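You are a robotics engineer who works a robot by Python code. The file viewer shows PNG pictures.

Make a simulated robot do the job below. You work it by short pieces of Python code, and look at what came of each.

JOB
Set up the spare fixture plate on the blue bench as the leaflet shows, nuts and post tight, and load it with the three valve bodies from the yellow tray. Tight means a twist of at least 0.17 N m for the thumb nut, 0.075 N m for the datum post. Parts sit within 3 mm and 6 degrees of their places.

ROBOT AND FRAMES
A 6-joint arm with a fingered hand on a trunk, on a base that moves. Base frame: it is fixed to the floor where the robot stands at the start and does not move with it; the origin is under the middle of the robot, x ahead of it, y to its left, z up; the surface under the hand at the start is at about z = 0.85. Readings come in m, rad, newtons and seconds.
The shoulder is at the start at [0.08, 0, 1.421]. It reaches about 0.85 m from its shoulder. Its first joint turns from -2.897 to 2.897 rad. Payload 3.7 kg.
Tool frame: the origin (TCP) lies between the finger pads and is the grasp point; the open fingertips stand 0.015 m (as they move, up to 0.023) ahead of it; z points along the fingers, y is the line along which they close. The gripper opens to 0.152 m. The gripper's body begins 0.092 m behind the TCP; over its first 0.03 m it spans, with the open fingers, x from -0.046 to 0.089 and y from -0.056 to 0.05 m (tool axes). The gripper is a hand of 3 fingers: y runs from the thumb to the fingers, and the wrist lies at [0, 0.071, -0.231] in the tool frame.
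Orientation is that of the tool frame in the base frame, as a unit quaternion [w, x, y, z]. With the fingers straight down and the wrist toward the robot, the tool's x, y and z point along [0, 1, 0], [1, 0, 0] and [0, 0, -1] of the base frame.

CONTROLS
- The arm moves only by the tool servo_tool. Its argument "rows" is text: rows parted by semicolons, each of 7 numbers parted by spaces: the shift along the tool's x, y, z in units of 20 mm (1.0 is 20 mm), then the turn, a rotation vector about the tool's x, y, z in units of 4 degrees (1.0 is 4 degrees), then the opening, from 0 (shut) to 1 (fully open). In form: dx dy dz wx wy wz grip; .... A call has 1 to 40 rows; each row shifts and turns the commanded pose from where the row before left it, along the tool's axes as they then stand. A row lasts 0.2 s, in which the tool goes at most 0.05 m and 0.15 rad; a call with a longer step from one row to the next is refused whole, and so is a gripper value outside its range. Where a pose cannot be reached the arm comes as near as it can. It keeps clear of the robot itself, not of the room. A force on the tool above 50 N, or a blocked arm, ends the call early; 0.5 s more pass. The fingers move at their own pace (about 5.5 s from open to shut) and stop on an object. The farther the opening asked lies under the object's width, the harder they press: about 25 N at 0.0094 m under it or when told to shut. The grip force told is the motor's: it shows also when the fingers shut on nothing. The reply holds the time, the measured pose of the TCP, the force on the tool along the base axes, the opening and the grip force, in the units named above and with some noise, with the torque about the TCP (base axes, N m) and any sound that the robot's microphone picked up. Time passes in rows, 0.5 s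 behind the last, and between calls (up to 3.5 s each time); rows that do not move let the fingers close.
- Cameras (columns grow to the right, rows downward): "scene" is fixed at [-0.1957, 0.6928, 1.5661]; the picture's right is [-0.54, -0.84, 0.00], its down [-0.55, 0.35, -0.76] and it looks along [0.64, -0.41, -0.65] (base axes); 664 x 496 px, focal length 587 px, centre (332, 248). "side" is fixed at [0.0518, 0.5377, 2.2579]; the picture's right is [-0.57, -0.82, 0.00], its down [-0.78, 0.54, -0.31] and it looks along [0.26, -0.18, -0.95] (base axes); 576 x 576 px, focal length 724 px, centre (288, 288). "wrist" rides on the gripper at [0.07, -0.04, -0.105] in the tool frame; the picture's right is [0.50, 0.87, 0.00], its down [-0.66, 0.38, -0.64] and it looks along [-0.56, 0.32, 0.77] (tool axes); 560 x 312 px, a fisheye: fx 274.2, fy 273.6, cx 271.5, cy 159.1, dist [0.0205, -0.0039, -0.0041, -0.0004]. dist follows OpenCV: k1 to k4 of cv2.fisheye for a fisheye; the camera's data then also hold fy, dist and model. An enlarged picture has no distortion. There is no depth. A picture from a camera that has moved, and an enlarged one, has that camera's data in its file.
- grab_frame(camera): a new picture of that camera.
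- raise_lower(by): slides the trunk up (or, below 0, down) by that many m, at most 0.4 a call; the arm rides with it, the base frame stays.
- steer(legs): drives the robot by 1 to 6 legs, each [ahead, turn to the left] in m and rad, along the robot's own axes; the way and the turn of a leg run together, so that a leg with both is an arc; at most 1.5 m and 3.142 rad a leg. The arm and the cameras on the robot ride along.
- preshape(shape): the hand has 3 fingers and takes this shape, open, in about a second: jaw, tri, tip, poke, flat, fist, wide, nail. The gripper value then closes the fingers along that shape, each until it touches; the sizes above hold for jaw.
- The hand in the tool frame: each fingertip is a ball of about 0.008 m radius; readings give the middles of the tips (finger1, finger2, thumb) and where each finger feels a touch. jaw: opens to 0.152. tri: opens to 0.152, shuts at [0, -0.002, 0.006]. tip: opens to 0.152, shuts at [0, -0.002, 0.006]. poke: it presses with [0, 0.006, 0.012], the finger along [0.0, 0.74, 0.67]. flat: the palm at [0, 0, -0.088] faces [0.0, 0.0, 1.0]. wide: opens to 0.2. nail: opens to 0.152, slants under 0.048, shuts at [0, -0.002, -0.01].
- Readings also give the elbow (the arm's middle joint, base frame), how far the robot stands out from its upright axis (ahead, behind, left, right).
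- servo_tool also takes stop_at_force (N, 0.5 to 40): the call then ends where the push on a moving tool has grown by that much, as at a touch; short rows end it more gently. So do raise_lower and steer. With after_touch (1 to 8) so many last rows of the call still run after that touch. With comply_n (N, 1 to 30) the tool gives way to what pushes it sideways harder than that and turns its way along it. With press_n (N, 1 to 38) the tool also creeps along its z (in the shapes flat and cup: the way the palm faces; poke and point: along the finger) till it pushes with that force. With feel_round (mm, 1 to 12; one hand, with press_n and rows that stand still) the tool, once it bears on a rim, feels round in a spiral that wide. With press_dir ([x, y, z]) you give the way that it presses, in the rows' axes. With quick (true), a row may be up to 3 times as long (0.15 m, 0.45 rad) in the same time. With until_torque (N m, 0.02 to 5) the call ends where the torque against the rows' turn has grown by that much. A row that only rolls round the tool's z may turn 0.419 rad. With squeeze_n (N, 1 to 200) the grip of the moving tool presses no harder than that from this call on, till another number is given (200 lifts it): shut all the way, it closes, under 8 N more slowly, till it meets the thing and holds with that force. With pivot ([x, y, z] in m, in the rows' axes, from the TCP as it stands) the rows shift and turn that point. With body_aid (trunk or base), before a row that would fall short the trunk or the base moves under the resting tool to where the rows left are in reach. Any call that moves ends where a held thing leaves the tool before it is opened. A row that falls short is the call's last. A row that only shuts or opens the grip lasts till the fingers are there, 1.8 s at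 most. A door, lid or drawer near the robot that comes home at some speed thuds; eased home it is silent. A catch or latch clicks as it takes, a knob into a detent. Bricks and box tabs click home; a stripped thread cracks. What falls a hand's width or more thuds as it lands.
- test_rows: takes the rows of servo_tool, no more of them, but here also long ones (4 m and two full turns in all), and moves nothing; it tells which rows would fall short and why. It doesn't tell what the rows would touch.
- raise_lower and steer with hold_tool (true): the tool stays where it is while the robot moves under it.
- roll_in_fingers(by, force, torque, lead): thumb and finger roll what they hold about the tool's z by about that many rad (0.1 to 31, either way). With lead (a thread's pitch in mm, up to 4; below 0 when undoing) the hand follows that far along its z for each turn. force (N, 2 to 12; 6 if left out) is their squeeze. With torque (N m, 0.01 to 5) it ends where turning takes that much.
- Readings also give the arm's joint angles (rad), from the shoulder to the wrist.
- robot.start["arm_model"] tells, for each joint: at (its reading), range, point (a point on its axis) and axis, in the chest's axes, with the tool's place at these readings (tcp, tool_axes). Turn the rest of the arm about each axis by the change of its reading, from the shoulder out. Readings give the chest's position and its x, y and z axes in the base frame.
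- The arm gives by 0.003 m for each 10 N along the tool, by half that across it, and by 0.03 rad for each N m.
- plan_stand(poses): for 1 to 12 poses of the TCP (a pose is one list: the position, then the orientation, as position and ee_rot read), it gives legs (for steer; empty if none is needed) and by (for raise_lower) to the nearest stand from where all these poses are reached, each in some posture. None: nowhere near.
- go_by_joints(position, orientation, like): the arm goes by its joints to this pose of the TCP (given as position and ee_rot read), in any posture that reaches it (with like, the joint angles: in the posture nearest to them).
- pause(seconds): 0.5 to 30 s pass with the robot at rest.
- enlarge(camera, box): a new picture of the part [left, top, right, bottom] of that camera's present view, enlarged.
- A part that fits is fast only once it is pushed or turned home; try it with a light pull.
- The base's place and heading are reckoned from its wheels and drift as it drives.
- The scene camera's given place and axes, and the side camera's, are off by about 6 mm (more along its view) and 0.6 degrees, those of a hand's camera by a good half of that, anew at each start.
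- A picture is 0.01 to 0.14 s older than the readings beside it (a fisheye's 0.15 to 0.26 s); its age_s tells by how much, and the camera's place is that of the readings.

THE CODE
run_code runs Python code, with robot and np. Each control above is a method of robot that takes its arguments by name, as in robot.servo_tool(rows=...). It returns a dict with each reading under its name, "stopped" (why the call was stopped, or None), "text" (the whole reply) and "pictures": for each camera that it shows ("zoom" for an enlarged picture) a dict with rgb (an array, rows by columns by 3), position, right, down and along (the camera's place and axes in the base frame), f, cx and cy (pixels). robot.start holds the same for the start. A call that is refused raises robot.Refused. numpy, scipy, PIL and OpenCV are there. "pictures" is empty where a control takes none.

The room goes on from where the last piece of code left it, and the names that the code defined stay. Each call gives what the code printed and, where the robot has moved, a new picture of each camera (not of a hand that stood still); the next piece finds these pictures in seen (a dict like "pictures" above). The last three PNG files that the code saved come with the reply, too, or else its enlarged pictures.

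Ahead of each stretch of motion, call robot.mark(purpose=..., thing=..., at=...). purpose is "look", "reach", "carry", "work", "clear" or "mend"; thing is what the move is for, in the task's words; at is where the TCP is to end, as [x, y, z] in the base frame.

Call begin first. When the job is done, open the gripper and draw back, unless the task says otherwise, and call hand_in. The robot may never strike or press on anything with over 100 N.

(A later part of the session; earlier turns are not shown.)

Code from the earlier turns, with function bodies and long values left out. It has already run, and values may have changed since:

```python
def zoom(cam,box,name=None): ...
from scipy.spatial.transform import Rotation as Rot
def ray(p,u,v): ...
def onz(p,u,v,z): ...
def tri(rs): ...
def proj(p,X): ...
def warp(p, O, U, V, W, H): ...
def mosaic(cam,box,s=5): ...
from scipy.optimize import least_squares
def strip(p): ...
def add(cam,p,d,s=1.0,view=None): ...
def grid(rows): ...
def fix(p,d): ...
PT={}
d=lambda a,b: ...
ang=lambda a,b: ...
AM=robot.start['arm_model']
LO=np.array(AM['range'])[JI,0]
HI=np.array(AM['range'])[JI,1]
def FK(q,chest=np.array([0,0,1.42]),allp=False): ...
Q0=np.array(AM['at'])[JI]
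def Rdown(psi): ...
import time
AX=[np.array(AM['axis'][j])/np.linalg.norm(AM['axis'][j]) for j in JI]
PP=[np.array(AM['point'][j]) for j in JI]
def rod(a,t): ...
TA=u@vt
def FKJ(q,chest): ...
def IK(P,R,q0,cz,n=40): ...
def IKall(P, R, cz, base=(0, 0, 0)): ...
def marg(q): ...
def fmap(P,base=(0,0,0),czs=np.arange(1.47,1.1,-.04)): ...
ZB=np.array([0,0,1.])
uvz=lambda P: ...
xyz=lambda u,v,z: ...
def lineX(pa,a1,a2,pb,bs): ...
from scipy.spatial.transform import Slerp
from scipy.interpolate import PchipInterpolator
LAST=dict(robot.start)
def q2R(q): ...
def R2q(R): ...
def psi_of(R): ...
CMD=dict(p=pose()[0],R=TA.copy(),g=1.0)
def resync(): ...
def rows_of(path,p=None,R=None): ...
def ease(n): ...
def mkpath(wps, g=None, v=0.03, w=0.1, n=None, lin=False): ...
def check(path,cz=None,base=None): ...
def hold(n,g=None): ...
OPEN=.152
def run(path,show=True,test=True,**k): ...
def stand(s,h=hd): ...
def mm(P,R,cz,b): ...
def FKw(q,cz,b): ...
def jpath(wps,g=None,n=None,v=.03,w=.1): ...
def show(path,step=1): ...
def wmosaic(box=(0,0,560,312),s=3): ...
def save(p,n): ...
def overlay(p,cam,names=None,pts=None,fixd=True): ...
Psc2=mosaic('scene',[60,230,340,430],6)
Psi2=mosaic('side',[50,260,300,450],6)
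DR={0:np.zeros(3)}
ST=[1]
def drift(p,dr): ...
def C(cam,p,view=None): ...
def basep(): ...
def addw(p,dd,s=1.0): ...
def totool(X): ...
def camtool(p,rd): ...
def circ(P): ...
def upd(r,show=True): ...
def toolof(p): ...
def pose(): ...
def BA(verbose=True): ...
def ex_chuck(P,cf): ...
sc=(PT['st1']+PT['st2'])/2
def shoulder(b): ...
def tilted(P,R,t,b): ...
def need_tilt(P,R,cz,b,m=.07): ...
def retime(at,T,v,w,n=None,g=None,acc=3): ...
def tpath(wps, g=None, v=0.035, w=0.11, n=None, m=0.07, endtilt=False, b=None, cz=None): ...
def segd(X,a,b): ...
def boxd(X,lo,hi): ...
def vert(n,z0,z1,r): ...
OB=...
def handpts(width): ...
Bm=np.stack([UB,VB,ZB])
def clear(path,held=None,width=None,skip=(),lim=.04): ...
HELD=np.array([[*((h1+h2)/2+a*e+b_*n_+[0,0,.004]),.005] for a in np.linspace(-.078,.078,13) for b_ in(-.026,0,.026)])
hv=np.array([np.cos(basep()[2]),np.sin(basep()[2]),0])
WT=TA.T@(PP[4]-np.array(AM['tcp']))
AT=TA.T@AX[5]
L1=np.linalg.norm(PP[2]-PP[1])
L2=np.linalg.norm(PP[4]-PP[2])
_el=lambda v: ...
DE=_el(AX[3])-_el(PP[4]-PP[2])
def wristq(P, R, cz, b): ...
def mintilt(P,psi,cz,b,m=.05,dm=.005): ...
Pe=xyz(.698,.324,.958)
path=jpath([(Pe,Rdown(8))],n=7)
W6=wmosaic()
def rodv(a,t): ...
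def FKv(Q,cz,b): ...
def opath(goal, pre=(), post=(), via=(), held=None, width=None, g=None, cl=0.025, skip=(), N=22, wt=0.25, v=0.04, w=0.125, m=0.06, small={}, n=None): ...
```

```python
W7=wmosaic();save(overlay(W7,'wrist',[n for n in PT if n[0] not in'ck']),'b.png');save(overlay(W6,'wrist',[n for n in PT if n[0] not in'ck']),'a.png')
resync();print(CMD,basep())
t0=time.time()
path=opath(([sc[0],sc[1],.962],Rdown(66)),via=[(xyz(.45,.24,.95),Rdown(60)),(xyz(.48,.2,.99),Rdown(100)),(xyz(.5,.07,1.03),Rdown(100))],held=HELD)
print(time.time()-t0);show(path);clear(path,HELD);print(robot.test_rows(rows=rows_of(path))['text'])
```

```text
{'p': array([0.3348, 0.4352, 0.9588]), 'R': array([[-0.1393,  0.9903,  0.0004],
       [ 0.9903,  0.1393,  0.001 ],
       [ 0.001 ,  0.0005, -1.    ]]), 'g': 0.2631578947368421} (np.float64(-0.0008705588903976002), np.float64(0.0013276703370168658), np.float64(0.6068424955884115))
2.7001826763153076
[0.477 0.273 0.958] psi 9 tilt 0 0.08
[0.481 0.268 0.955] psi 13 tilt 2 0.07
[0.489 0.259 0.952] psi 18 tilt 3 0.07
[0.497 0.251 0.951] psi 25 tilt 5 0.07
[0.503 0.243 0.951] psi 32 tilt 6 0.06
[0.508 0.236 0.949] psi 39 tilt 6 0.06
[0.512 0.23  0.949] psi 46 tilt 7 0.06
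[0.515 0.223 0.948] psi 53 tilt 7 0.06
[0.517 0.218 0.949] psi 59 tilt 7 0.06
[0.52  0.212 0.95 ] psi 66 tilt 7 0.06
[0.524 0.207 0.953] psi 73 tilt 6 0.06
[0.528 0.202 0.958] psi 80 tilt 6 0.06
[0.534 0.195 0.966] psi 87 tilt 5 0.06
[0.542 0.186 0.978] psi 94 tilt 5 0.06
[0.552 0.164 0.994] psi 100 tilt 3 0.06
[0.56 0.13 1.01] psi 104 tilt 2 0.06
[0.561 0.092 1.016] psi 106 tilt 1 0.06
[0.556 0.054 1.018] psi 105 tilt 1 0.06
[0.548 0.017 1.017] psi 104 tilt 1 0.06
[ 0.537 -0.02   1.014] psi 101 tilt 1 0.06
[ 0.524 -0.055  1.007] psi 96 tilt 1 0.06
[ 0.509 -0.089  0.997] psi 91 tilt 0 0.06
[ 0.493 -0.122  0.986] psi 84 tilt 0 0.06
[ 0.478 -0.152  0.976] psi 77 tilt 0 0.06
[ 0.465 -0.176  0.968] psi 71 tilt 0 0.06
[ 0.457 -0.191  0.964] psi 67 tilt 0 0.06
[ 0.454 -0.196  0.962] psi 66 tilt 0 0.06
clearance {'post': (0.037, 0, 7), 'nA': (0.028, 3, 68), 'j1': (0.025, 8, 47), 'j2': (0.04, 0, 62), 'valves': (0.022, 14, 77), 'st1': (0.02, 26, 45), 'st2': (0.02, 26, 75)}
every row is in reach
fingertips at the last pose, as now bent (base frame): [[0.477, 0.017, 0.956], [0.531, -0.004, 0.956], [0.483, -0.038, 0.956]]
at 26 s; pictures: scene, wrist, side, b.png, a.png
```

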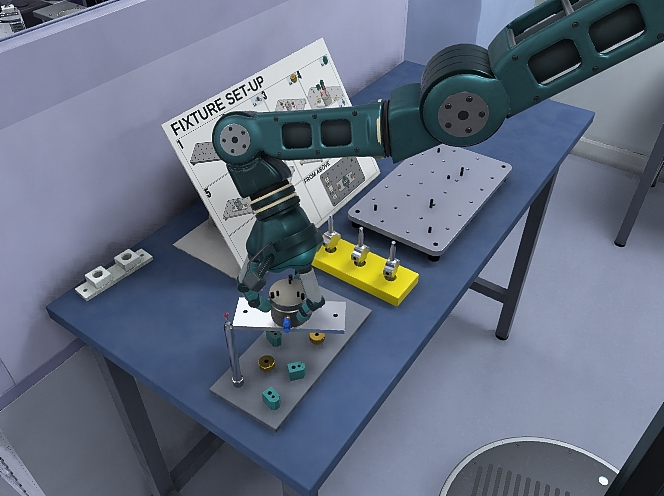

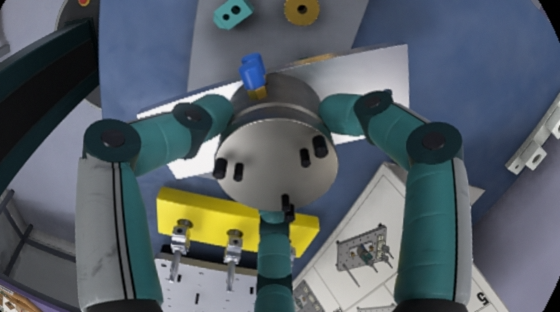

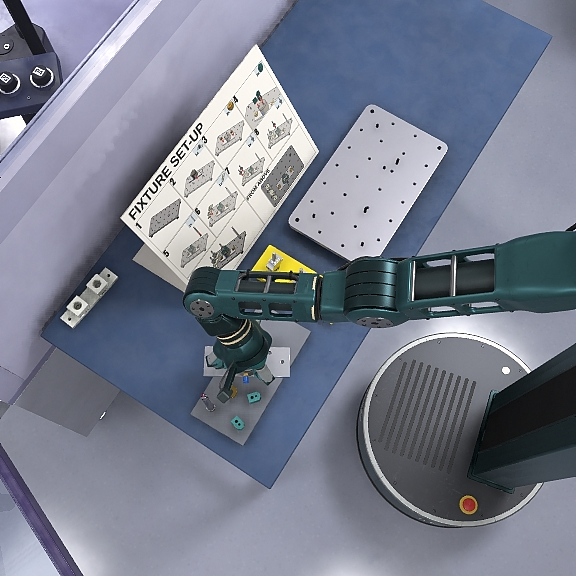

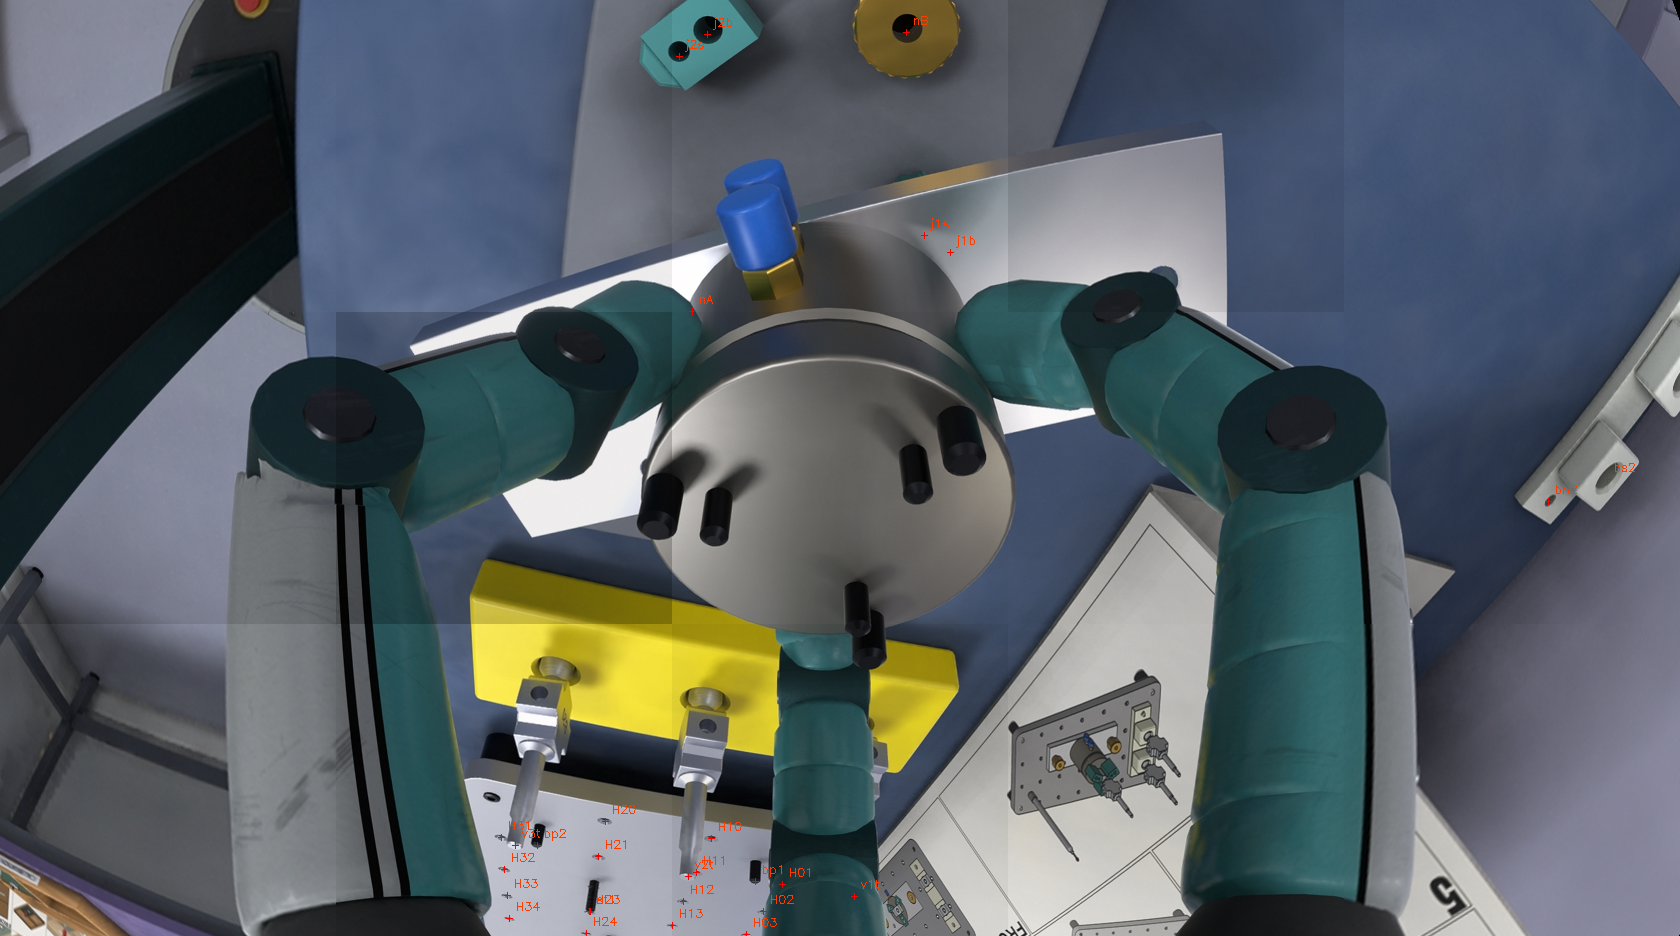

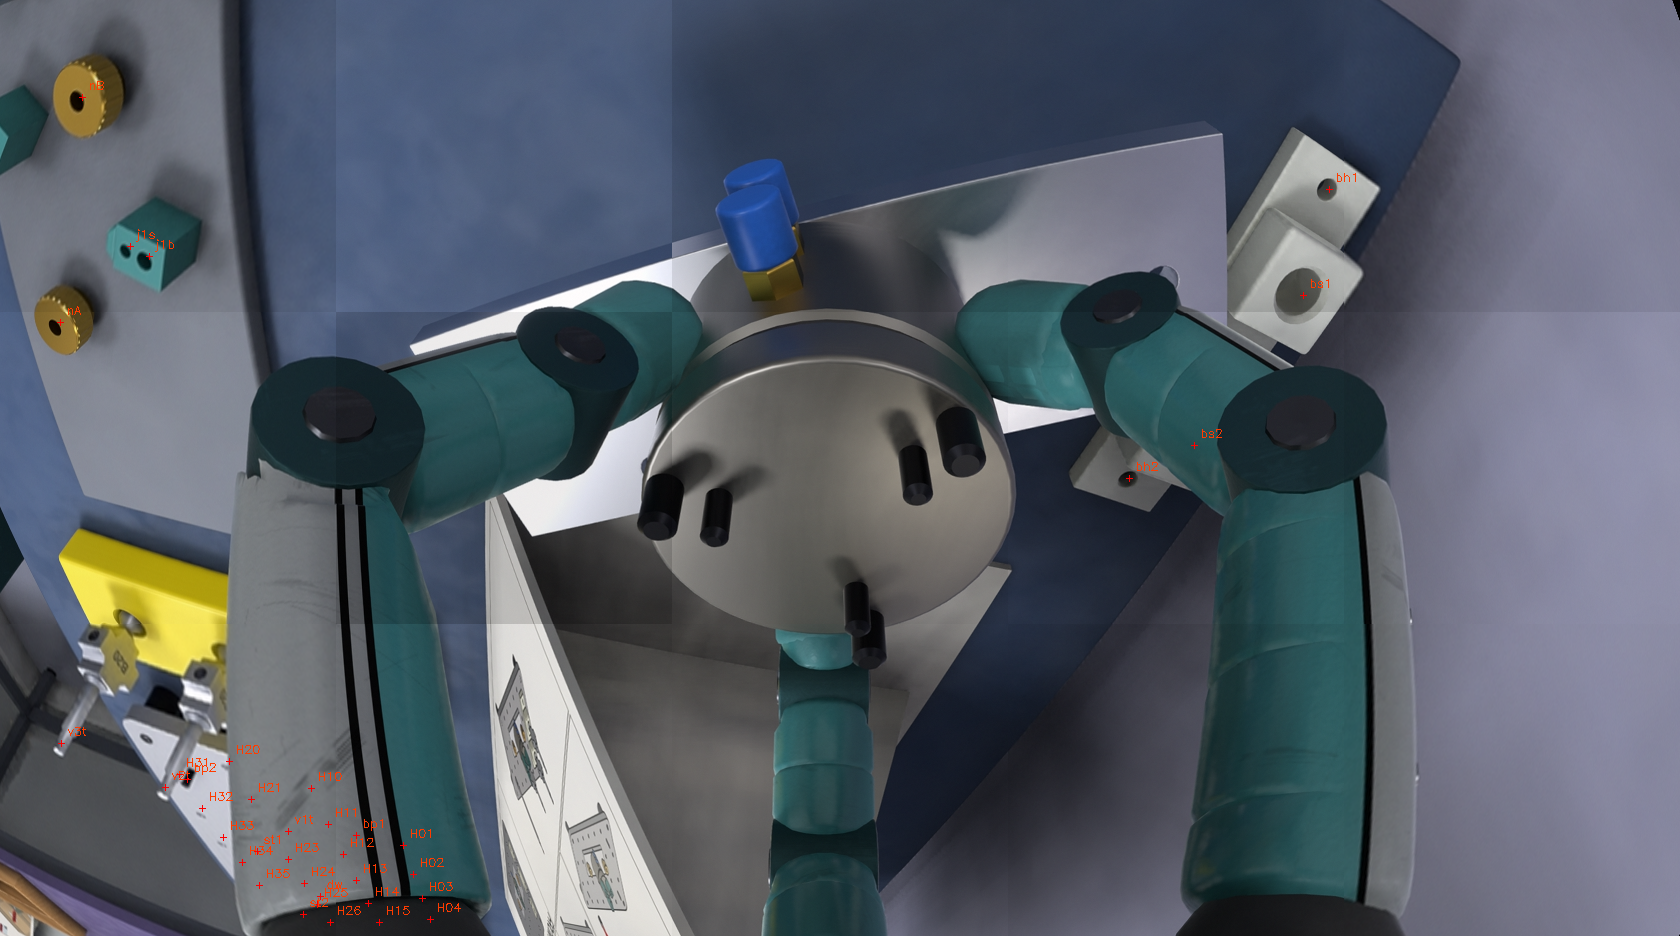

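```python
addw(W7,dict(nB=(907,28),j2b=(708,30),j2s=(679,51.5),bh2=(1550.5,500),H20=(604.5,820),H21=(598.5,856.5),H10=(710.5,837.5),H31=(501,836.5),H32=(504,868.5),H12=(682,901)))
path=opath(([sc[0],sc[1],.962],Rdown(66)),post=[([sc[0],sc[1],.949],Rdown(66))],via=[(xyz(.45,.24,.95),Rdown(60)),(xyz(.48,.2,.99),Rdown(100)),(xyz(.5,.07,1.03),Rdown(100))],held=HELD)
clear(path,HELD)
r=run(path+[path[-1]]*2)
W8=wmosaic();save(overlay(W8,'wrist',[n for n in PT if n[0] not in'ck']),'a.png')
Fsc2=mosaic('scene',[340,130,520,270],6);save(Fsc2,'b.png')
Fsi3=mosaic('side',[300,100,460,260],6);save(Fsi3,'c.png')
```

```text
clearance {'post': (0.037, 0, 7), 'nA': (0.028, 3, 68), 'j1': (0.025, 8, 47), 'j2': (0.04, 0, 62), 'valves': (0.022, 14, 77), 'st1': (0.007, 26, 45), 'st2': (0.007, 26, 75), 'table': (0.028, 26, 41)}
t: 31.9
position: [0.4966, -0.0078, 0.9468]
wrist_force: [-0.7, -0.8, -9.0]
mean force: [0.17, -0.07, -9.37]
torque: [0.0, 0.0, 0.02]
grip_width: 0.0534
grip_force: 24.6
shape: jaw
fingertips: [[0.0278, 0.0164, 0.0051], [-0.0305, 0.0175, 0.0051], [0.0004, -0.0314, 0.0049]]
touch: [[0.0233, 0.0134, 0.005], [-0.0264, 0.015, 0.0045], [-0.0011, -0.0269, 0.0045]]
joint angles: [0.586, 0.501, 0.0, 1.147, -0.661, -1.911, -1.274]
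joints allow a turn about the tool's z of: [0.175, -1.745]
trunk travel left (down, up): [-0.836, 0.004]
pose err mm [ 1.14  0.88 -2.58] deg [ 0.18  0.14 -0.2 ]
at 32 s; pictures: scene, wrist, side, a.png, b.png, c.png
```

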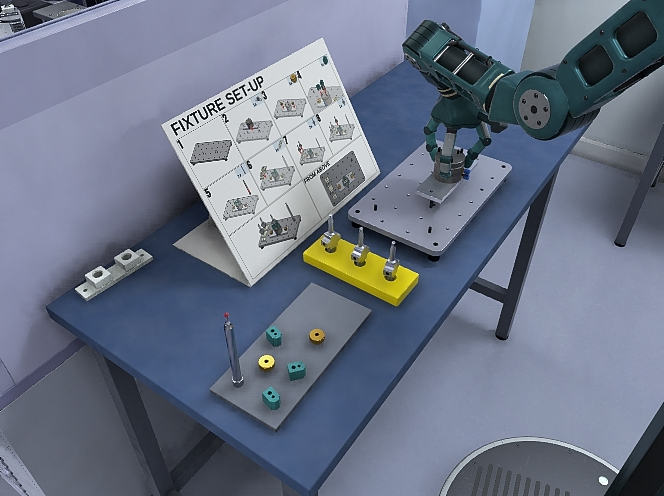

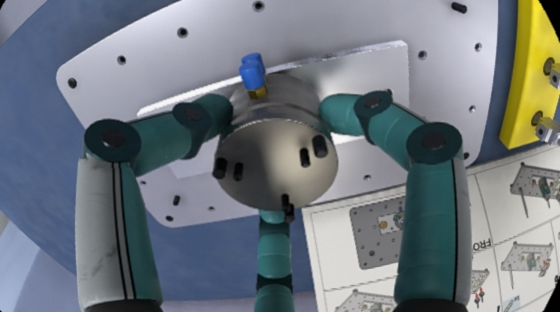

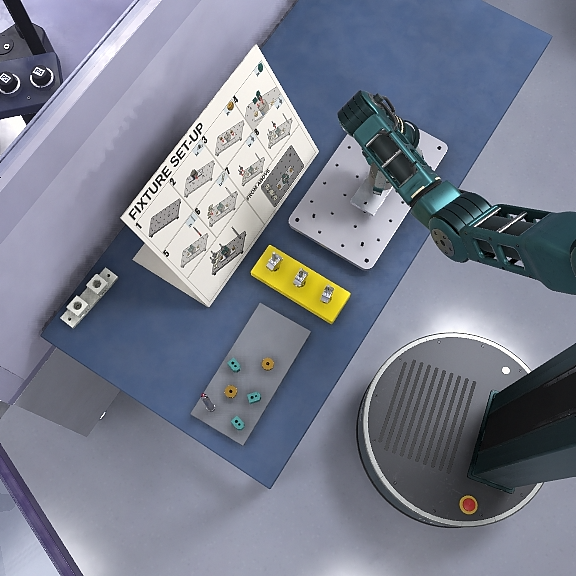

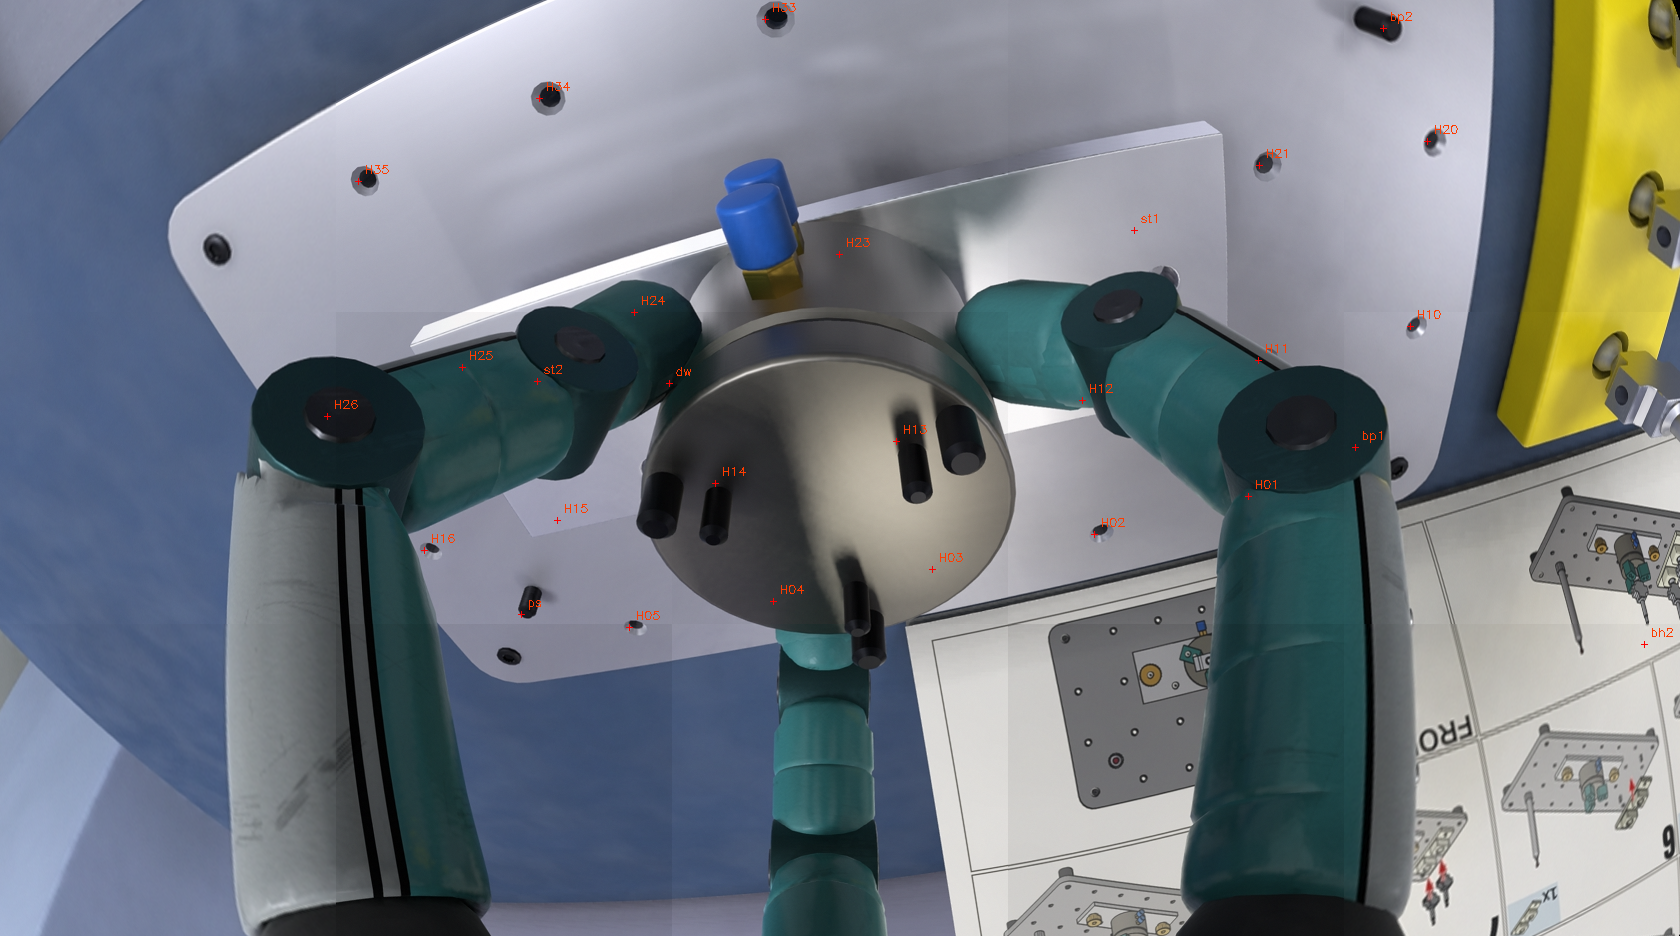

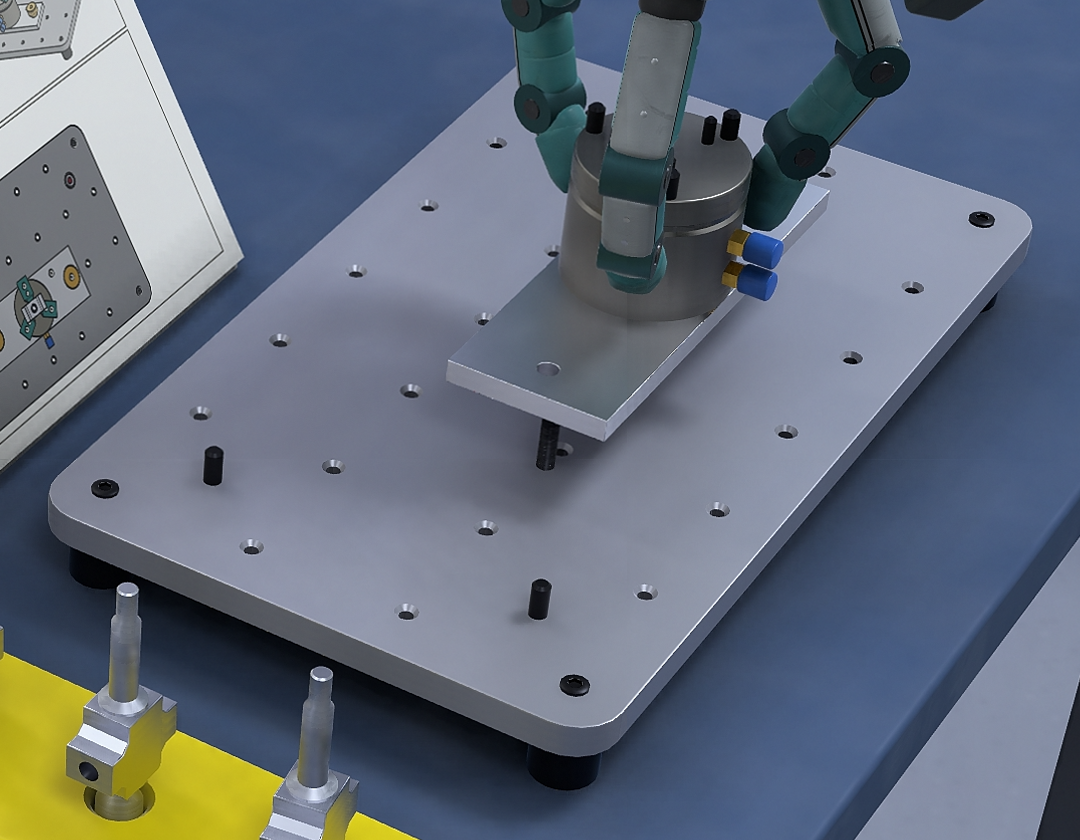

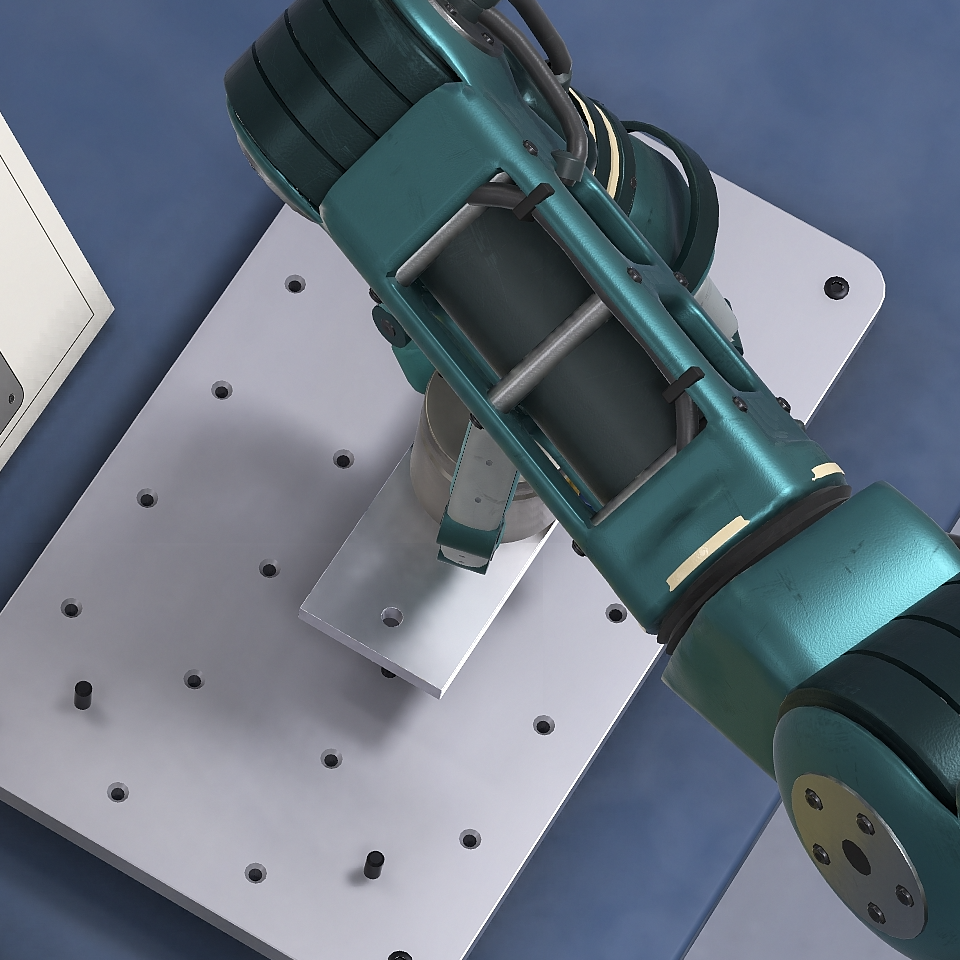

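```python
v8=addw(W8,dict(H33=(775.5,19),H34=(548,98),H35=(364.5,180.5),H21=(1267,166),H20=(1434.5,142),H10=(1416,327),H02=(1101,533),H05=(636,627),H16=(431,550.5)))
addw(W8,dict(ps=(526.5,614)),2)
BA()
def fitrigid(model,obs,x0,level=None):
    # model: name->local point; obs: (camera, name, uv); x=(t, rotvec)
    def T(x,n):return x[:3]+Rot.from_rotvec([x[3],x[4],0]).apply(rod([0,0,1],x[5])@model[n])
    def f(x):return np.concatenate([proj(c,T(x,n))-uv for c,n,uv in obs]+([x[3:5]/level] if level else []))
    s=least_squares(f,x0,x_scale=.001);print('fit res',s.fun.round(1),'tilt',np.degrees(s.x[3:5]).round(2),'yaw',np.degrees(s.x[5]).round(2))
    return s.x,{n:T(s.x,n) for n in model}
c0=(PT['ch1']+PT['ch2'])/2;Rz=rod([0,0,1],-np.radians(ang('ch1','ch2')))
MCH={n:Rz@(PT[n]-c0) for n in PT if n[0]=='c'};print(MCH)
cs,ci,cw=C('scene',Fsc2),C('side',Fsi3),C('wrist',W8,v8)
x,Q=fitrigid(MCH,[(cs,'ch1',(548,368)),(cs,'cc1',(447,360.5)),(cs,'cc2',(607,420)),(cs,'cc3',(829,191.5)),(ci,'ch1',(392.5,616)),(ci,'cc1',(300,608)),(ci,'cc2',(442,688.5)),(cw,'cc2',(1222,133.5)),(cw,'cc3',(410,346)),(cw,'cc4',(532,536))],np.r_[sc[:2],.92,0,0,-1.18])
for a,b in(('ch1','st1'),('ch2','st2'),('ch3','dw')):print(a,(Q[a]-PT[b])*1000)
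print(ang('st1','st2'),PT['H10'],PT['st1'],PT['st2'],pose()[0])
```

```text
wrist 5 rms 0.3 []
wrist 6 rms 0.31 []
ex [ 0.6 -0.5]
{'scene': array([-0.0015, -0.0028,  0.0074, -0.0105, -0.0055, -0.0001]), 'side': array([ 0.0025, -0.0007,  0.0017,  0.0022, -0.0009,  0.0026]), 'wrist': array([-0.0028,  0.0004,  0.0007,  0.0011,  0.0014, -0.0058])}
vd {5: array([ 0.0001, -0.0002,  0.    ,  0.0004,  0.0001, -0.001 ]), 6: array([-0.0001,  0.    , -0.    , -0.0011, -0.0006,  0.0003])}
drift {0: array([0., 0., 0.]), 1: array([-0.002 ,  0.0025, -0.0046]), 2: array([-0.0012,  0.0017, -0.0051])}
{'cc1': array([-0.08  ,  0.0277, -0.    ]), 'cc2': array([-0.0798, -0.0283, -0.    ]), 'cc3': array([ 0.0804, -0.0278, -0.    ]), 'cc4': array([ 0.0801,  0.0278, -0.    ]), 'ch1': array([-0.0662,  0.    ,  0.    ]), 'ch2': array([ 0.0662,  0.    , -0.    ]), 'cA_b': array([0.0007, 0.0243, 0.0541]), 'cA_s': array([0.0008, 0.0162, 0.0543]), 'cB_b': array([-0.0205, -0.0126,  0.0542]), 'cB_s': array([-0.0138, -0.0085,  0.0539]), 'cC_b': array([ 0.0213, -0.0116,  0.053 ]), 'cC_s': array([ 0.0151, -0.0085,  0.0542]), 'ch3': array([ 0.042,  0.017, -0.   ])}
fit res [-1.   0.2  0.8 -1.   0.6 -0.1  0.5 -1.  -1.6  0.5 -0.4 -0.9  0.3  0.7
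 -0.5 -0.4 -0.2  0.   0.9 -0.7] tilt [0.35 0.43] yaw -67.97
ch1 [ 4.6693 -0.2263 15.102 ]
ch2 [ 3.9536 -0.8883 14.1182]
ch3 [ 3.9408 -0.4831 27.4687]
-67.57053942062672 [0.4861 0.1555 0.8816] [0.4695 0.0525 0.9018] [ 0.5198 -0.0695  0.9016] [ 0.4961 -0.0093  0.9464]
at 32 s; pictures: none, as the robot has not moved
```

```python
def about(c,dR,dt):
    return c+dR@(CMD['p']-c)+dt,dR@CMD['R']
sc=(PT['st1']+PT['st2'])/2
dR=rod([0,0,1],np.radians(ang('st1','st2'))-x[5])@Rot.from_rotvec([-x[3],-x[4],0]).as_matrix()
P1,R1=about(x[:3],dR,np.r_[(sc-x[:3])[:2],0])
path=mkpath([(P1-[0,0,.002],R1)],n=3)+[(P1-[0,0,z],R1,CMD['g']) for z in(.0035,.005,.007,.009,.011,.014,.017,.019,.021,.023,.025,.0265,.028,.0295,.031)]
z0=pose()[0][2]
r=run(path,stop_at_force=9);print(z0-pose()[0][2])
Fsc2=mosaic('scene',[390,140,500,230],6);save(Fsc2,'b.png')
```

```text
t: 36.0
position: [0.4916, -0.0082, 0.9202]
wrist_force: [-1.1, 2.9, -3.3]
torque: [0.0, 0.07, 0.01]
grip_width: 0.0535
grip_force: 25.0
shape: jaw
fingertips: [[0.0278, 0.0164, 0.0051], [-0.0305, 0.0175, 0.0051], [0.0004, -0.0314, 0.0049]]
touch: [[0.0227, 0.0146, 0.005], [-0.0261, 0.0148, 0.0051], [-0.0012, -0.0277, 0.0049]]
joint angles: [0.586, 0.492, 0.0, 1.058, -0.646, -1.822, -1.215]
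joints allow a turn about the tool's z of: [0.698, -1.745]
trunk travel left (down, up): [-0.836, 0.004]
pose err mm [ 1.34 -0.69  1.07] deg [ 0.22  0.18 -0.04]
0.027379361358237264
at 36 s; pictures: scene, wrist, side, b.png
```

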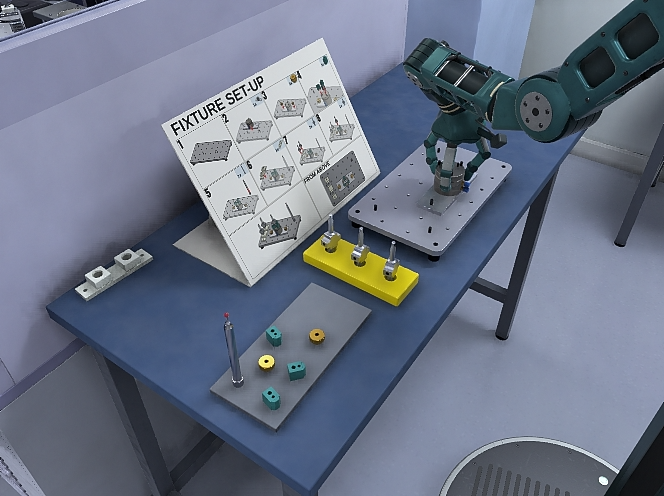

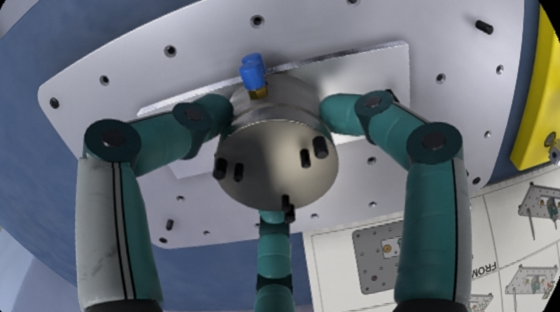

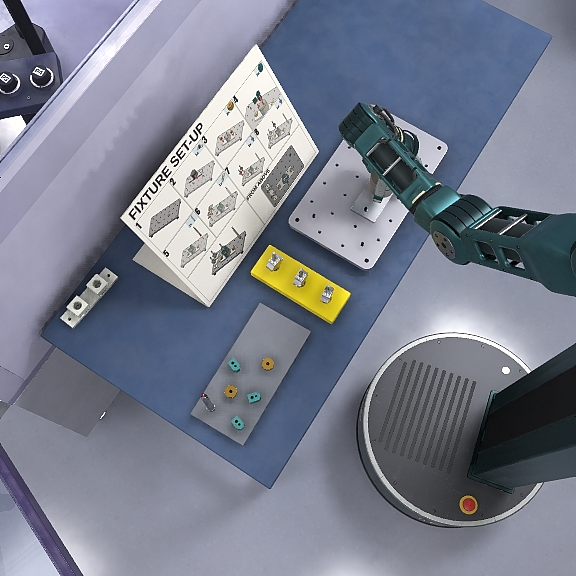

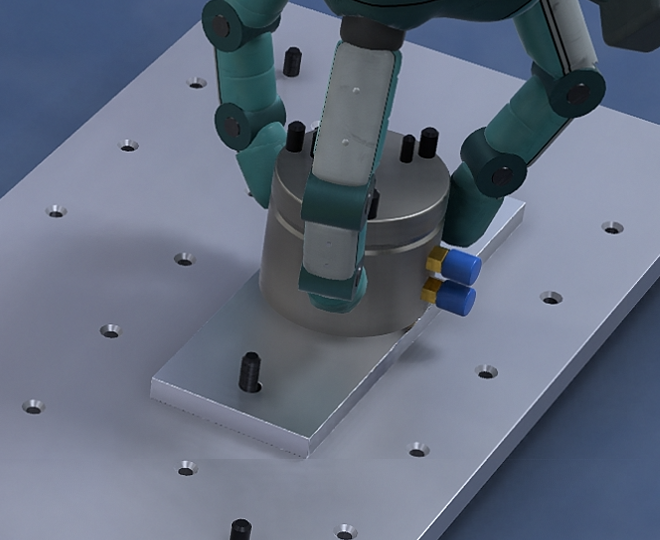

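```python
cs=C('scene',Fsc2)
for n,uv in dict(cc1=(152,377),cc2=(308,440),cc3=(524,202)).items():
    X=np.r_[sc[:2],PT['H10'][2]+.008]+rod([0,0,1],np.radians(ang('st1','st2')))@MCH[n];print(n,proj(cs,X),uv)
cs,ci=C('scene',Psc2),C('side',Psi2)
print('mat',tri([ray(cs,899,956),ray(ci,843,920)]),tri([ray(cs,1511,316),ray(ci,1261,257)]))
print('chuck bottom',tri([ray(cs,381,744),(PT['kc2'],ZB)]),PT['kc2'])
zj=PT['j2b'][2];print(PT['nA'],PT['nB'],zj)
Rj=rod([0,0,1],-np.radians(ang('j2b','j2s')))
for uv in[(1365,803),(1446,787),(1458,837),(1377,853)]:print('jaw corner',Rj@(onz(cs,*uv,zj)-PT['j2b'])*1000)
print('jaw bottom',tri([ray(cs,1383,906),(onz(cs,1377,853,zj),ZB)]))
print('nut r',[np.linalg.norm(onz(ci,*uv,PT['nB'][2])-PT['nB']) for uv in[(1049,788),(1123,788),(1085,752)]])
p=zoom('scene',[255,350,310,385],'a.png')
p=zoom('scene',[215,305,255,395],'b.png')
```

```text
cc1 [148.5137 377.5292] (152, 377)
cc2 [306.6662 438.9439] (308, 440)
cc3 [523.5044 201.4731] (524, 202)
mat (array([0.33  , 0.5723, 0.8567]), [0.0001, 0.0001]) (array([0.4367, 0.3377, 0.8585]), [0.0001, 0.0001])
chuck bottom (array([0.4655, 0.6568, 0.8506]), [0.0001, 0.0001]) [0.4655 0.6567 0.8577]
[0.3216 0.3971 0.8748] [0.3178 0.4858 0.8748] 0.8796936146975192
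jaw corner [-6.9078  8.1866  0.    ]
jaw corner [12.975  7.513  0.   ]
jaw corner [12.2689 -7.7327  0.    ]
jaw corner [-7.3505 -7.0056  0.    ]
jaw bottom (array([0.279 , 0.4682, 0.8588]), [0.0002, 0.0002])
nut r [np.float64(0.01140184907562438), np.float64(0.01226376047193331), np.float64(0.011420434410083894)]
at 36 s; pictures: a.png, b.png
```

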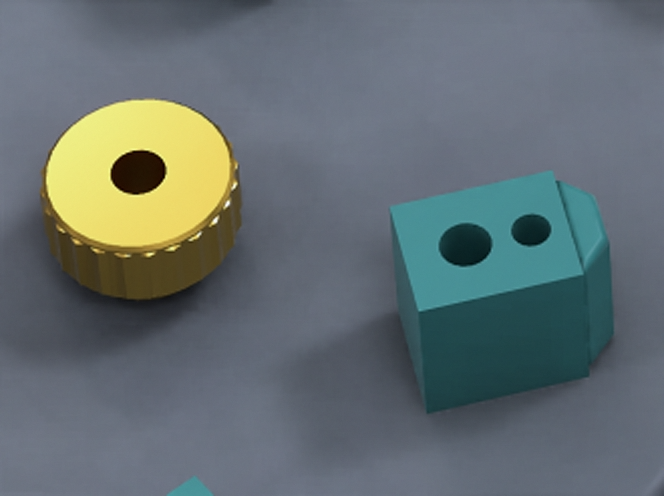

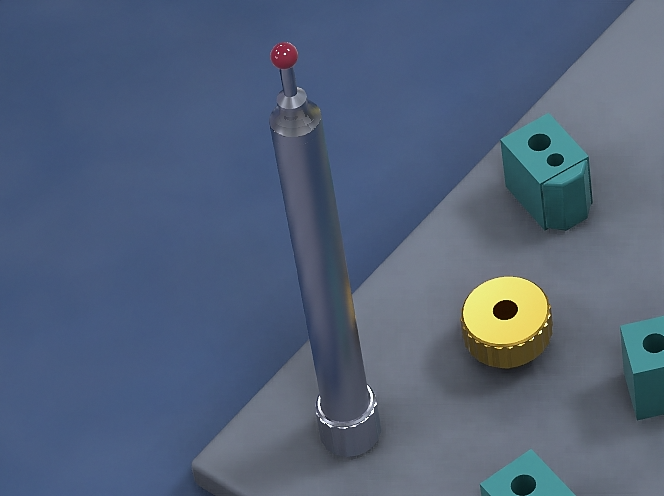

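```python
robot.mark(purpose='clear',thing='chuck',at=[sc[0],sc[1],.965])
r=upd(robot.preshape(shape='tip'));resync();CMD['g']=1.
PT['sc']=sc.copy()
OB['chuck']=lambda X:np.minimum(np.hypot(np.maximum(0,np.linalg.norm(X[:,:2]-uvz(sc)[:2],axis=1)-CHR[0]),np.maximum(0,X[:,2]-CHR[1])),boxd(X,uvz(sc)*[1,1,0]+[-.028,-.08,.8],uvz(sc)*[1,1,0]+[.028,.08,.889]))
CHR=[.028,.944]
nA=PT['nA']
path=opath((nA+[0,0,.05],Rdown(150)),pre=[(CMD['p']+[0,0,.025],Rdown(68))],post=[(nA+[0,0,.028],Rdown(150))],via=[(xyz(.46,-.15,.99),Rdown(90)),(xyz(.46,.07,1.01),Rdown(125))],g=.042/OPEN,width=.07,skip=('nA',))
show(path,2);clear(path,width=.07);clear(path[:8],width=.14)
```

```text
t: 36.9
position: [0.491, -0.0092, 0.9183]
wrist_force: [0.4, 0.2, -0.3]
torque: [0.01, -0.02, 0.01]
grip_width: 0.14
grip_force: 0.0
shape: tip
fingertips: [[0.0707, 0.0409, 0.0068], [-0.0713, 0.0412, 0.0078], [0.0007, -0.0827, 0.0075]]
joint angles: [0.586, 0.487, 0.0, 1.056, -0.648, -1.817, -1.21]
trunk travel left (down, up): [-0.836, 0.004]
[ 0.449 -0.197  0.924] psi 67 tilt 0 0.17
[ 0.456 -0.193  0.962] psi 74 tilt 0 0.12
[ 0.469 -0.151  0.985] psi 88 tilt 0 0.11
[ 0.471 -0.078  0.991] psi 101 tilt 0 0.09
[ 0.469 -0.002  0.995] psi 113 tilt 0 0.07
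[0.468 0.074 0.995] psi 125 tilt 0 0.08
[0.467 0.148 0.98 ] psi 136 tilt 0 0.15
[0.456 0.214 0.944] psi 145 tilt 0 0.28
[0.448 0.245 0.91 ] psi 150 tilt 0 0.4
clearance {'st1': (0.023, 0, 0), 'table': (0.027, 0, 0), 'chuck': (0.001, 0, 12), 'valves': (0.022, 12, 24), 'j1': (0.016, 17, 12), 'j2': (0.024, 17, 12), 'nA': (0.029, 17, 0), 'nB': (0.031, 17, 13)}
clearance {'st1': (0.019, 0, 0), 'table': (0.027, 0, 0), 'chuck': (0.02, 0, 0)}
at 37 s; pictures: scene, wrist, side
```

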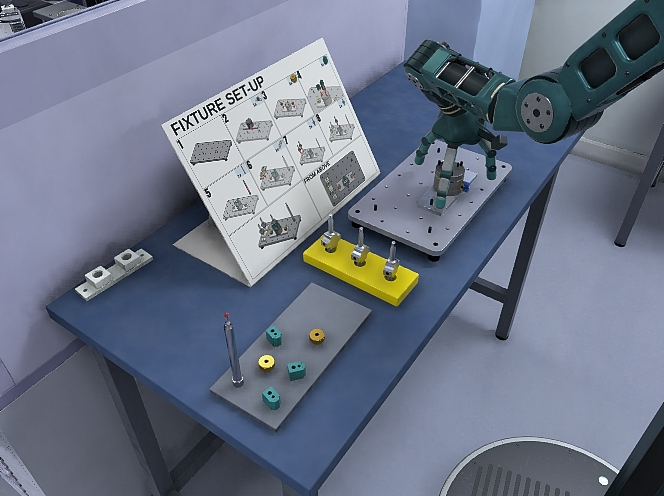

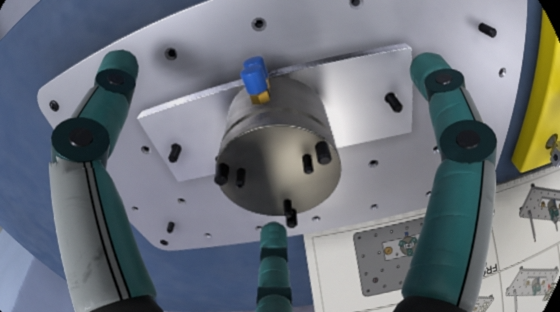

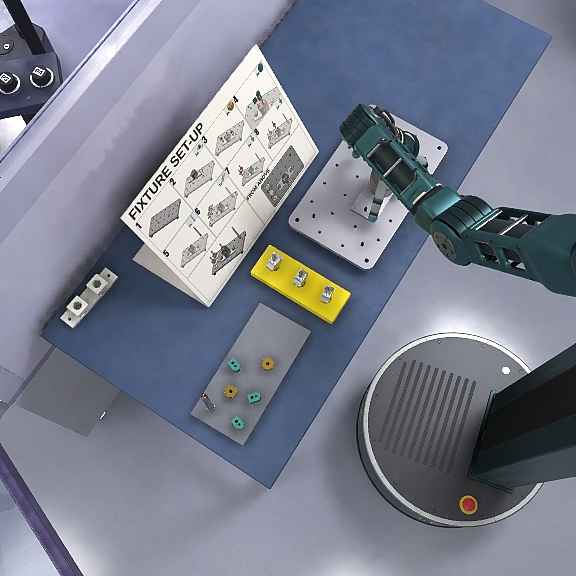

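```python
W9=wmosaic();save(overlay(W9,'wrist',[n for n in PT if n[0] not in'ck']),'a.png')
def sight(n='a.png',box=(0,0,560,312),s=3,ex='ck'):
    W=wmosaic(box,s);W['stand']=ST[0];save(overlay(W,'wrist',[k for k in PT if k[0] not in ex and k not in GONE]),n);return W
GONE={'sc'}
path=[(P,R,(.8 if i<3 else g)) for i,(P,R,g) in enumerate(path)]
robot.mark(purpose='reach',thing='thumb nut',at=[nA[0],nA[1],.876])
r=run(path+[path[-1]])
W10=sight('b.png')
```

```text
t: 41.1
position: [0.3188, 0.3988, 0.9021]
wrist_force: [0.3, -0.1, -0.3]
torque: [0.0, -0.01, 0.0]
grip_width: 0.0415
grip_force: 0.0
shape: tip
fingertips: [[0.0242, 0.0137, 0.0061], [-0.0251, 0.0157, 0.0058], [-0.0002, -0.0292, 0.006]]
joint angles: [-0.504, 0.435, 0.0, 1.086, -0.702, -1.576, -1.492]
joints allow a turn about the tool's z of: [1.222, -1.222]
trunk travel left (down, up): [-0.836, 0.004]
pose err mm [ 1.04  2.96 -0.06] deg [-0.29 -0.21 -0.11]
at 41 s; pictures: scene, wrist, side, a.png, b.png
```

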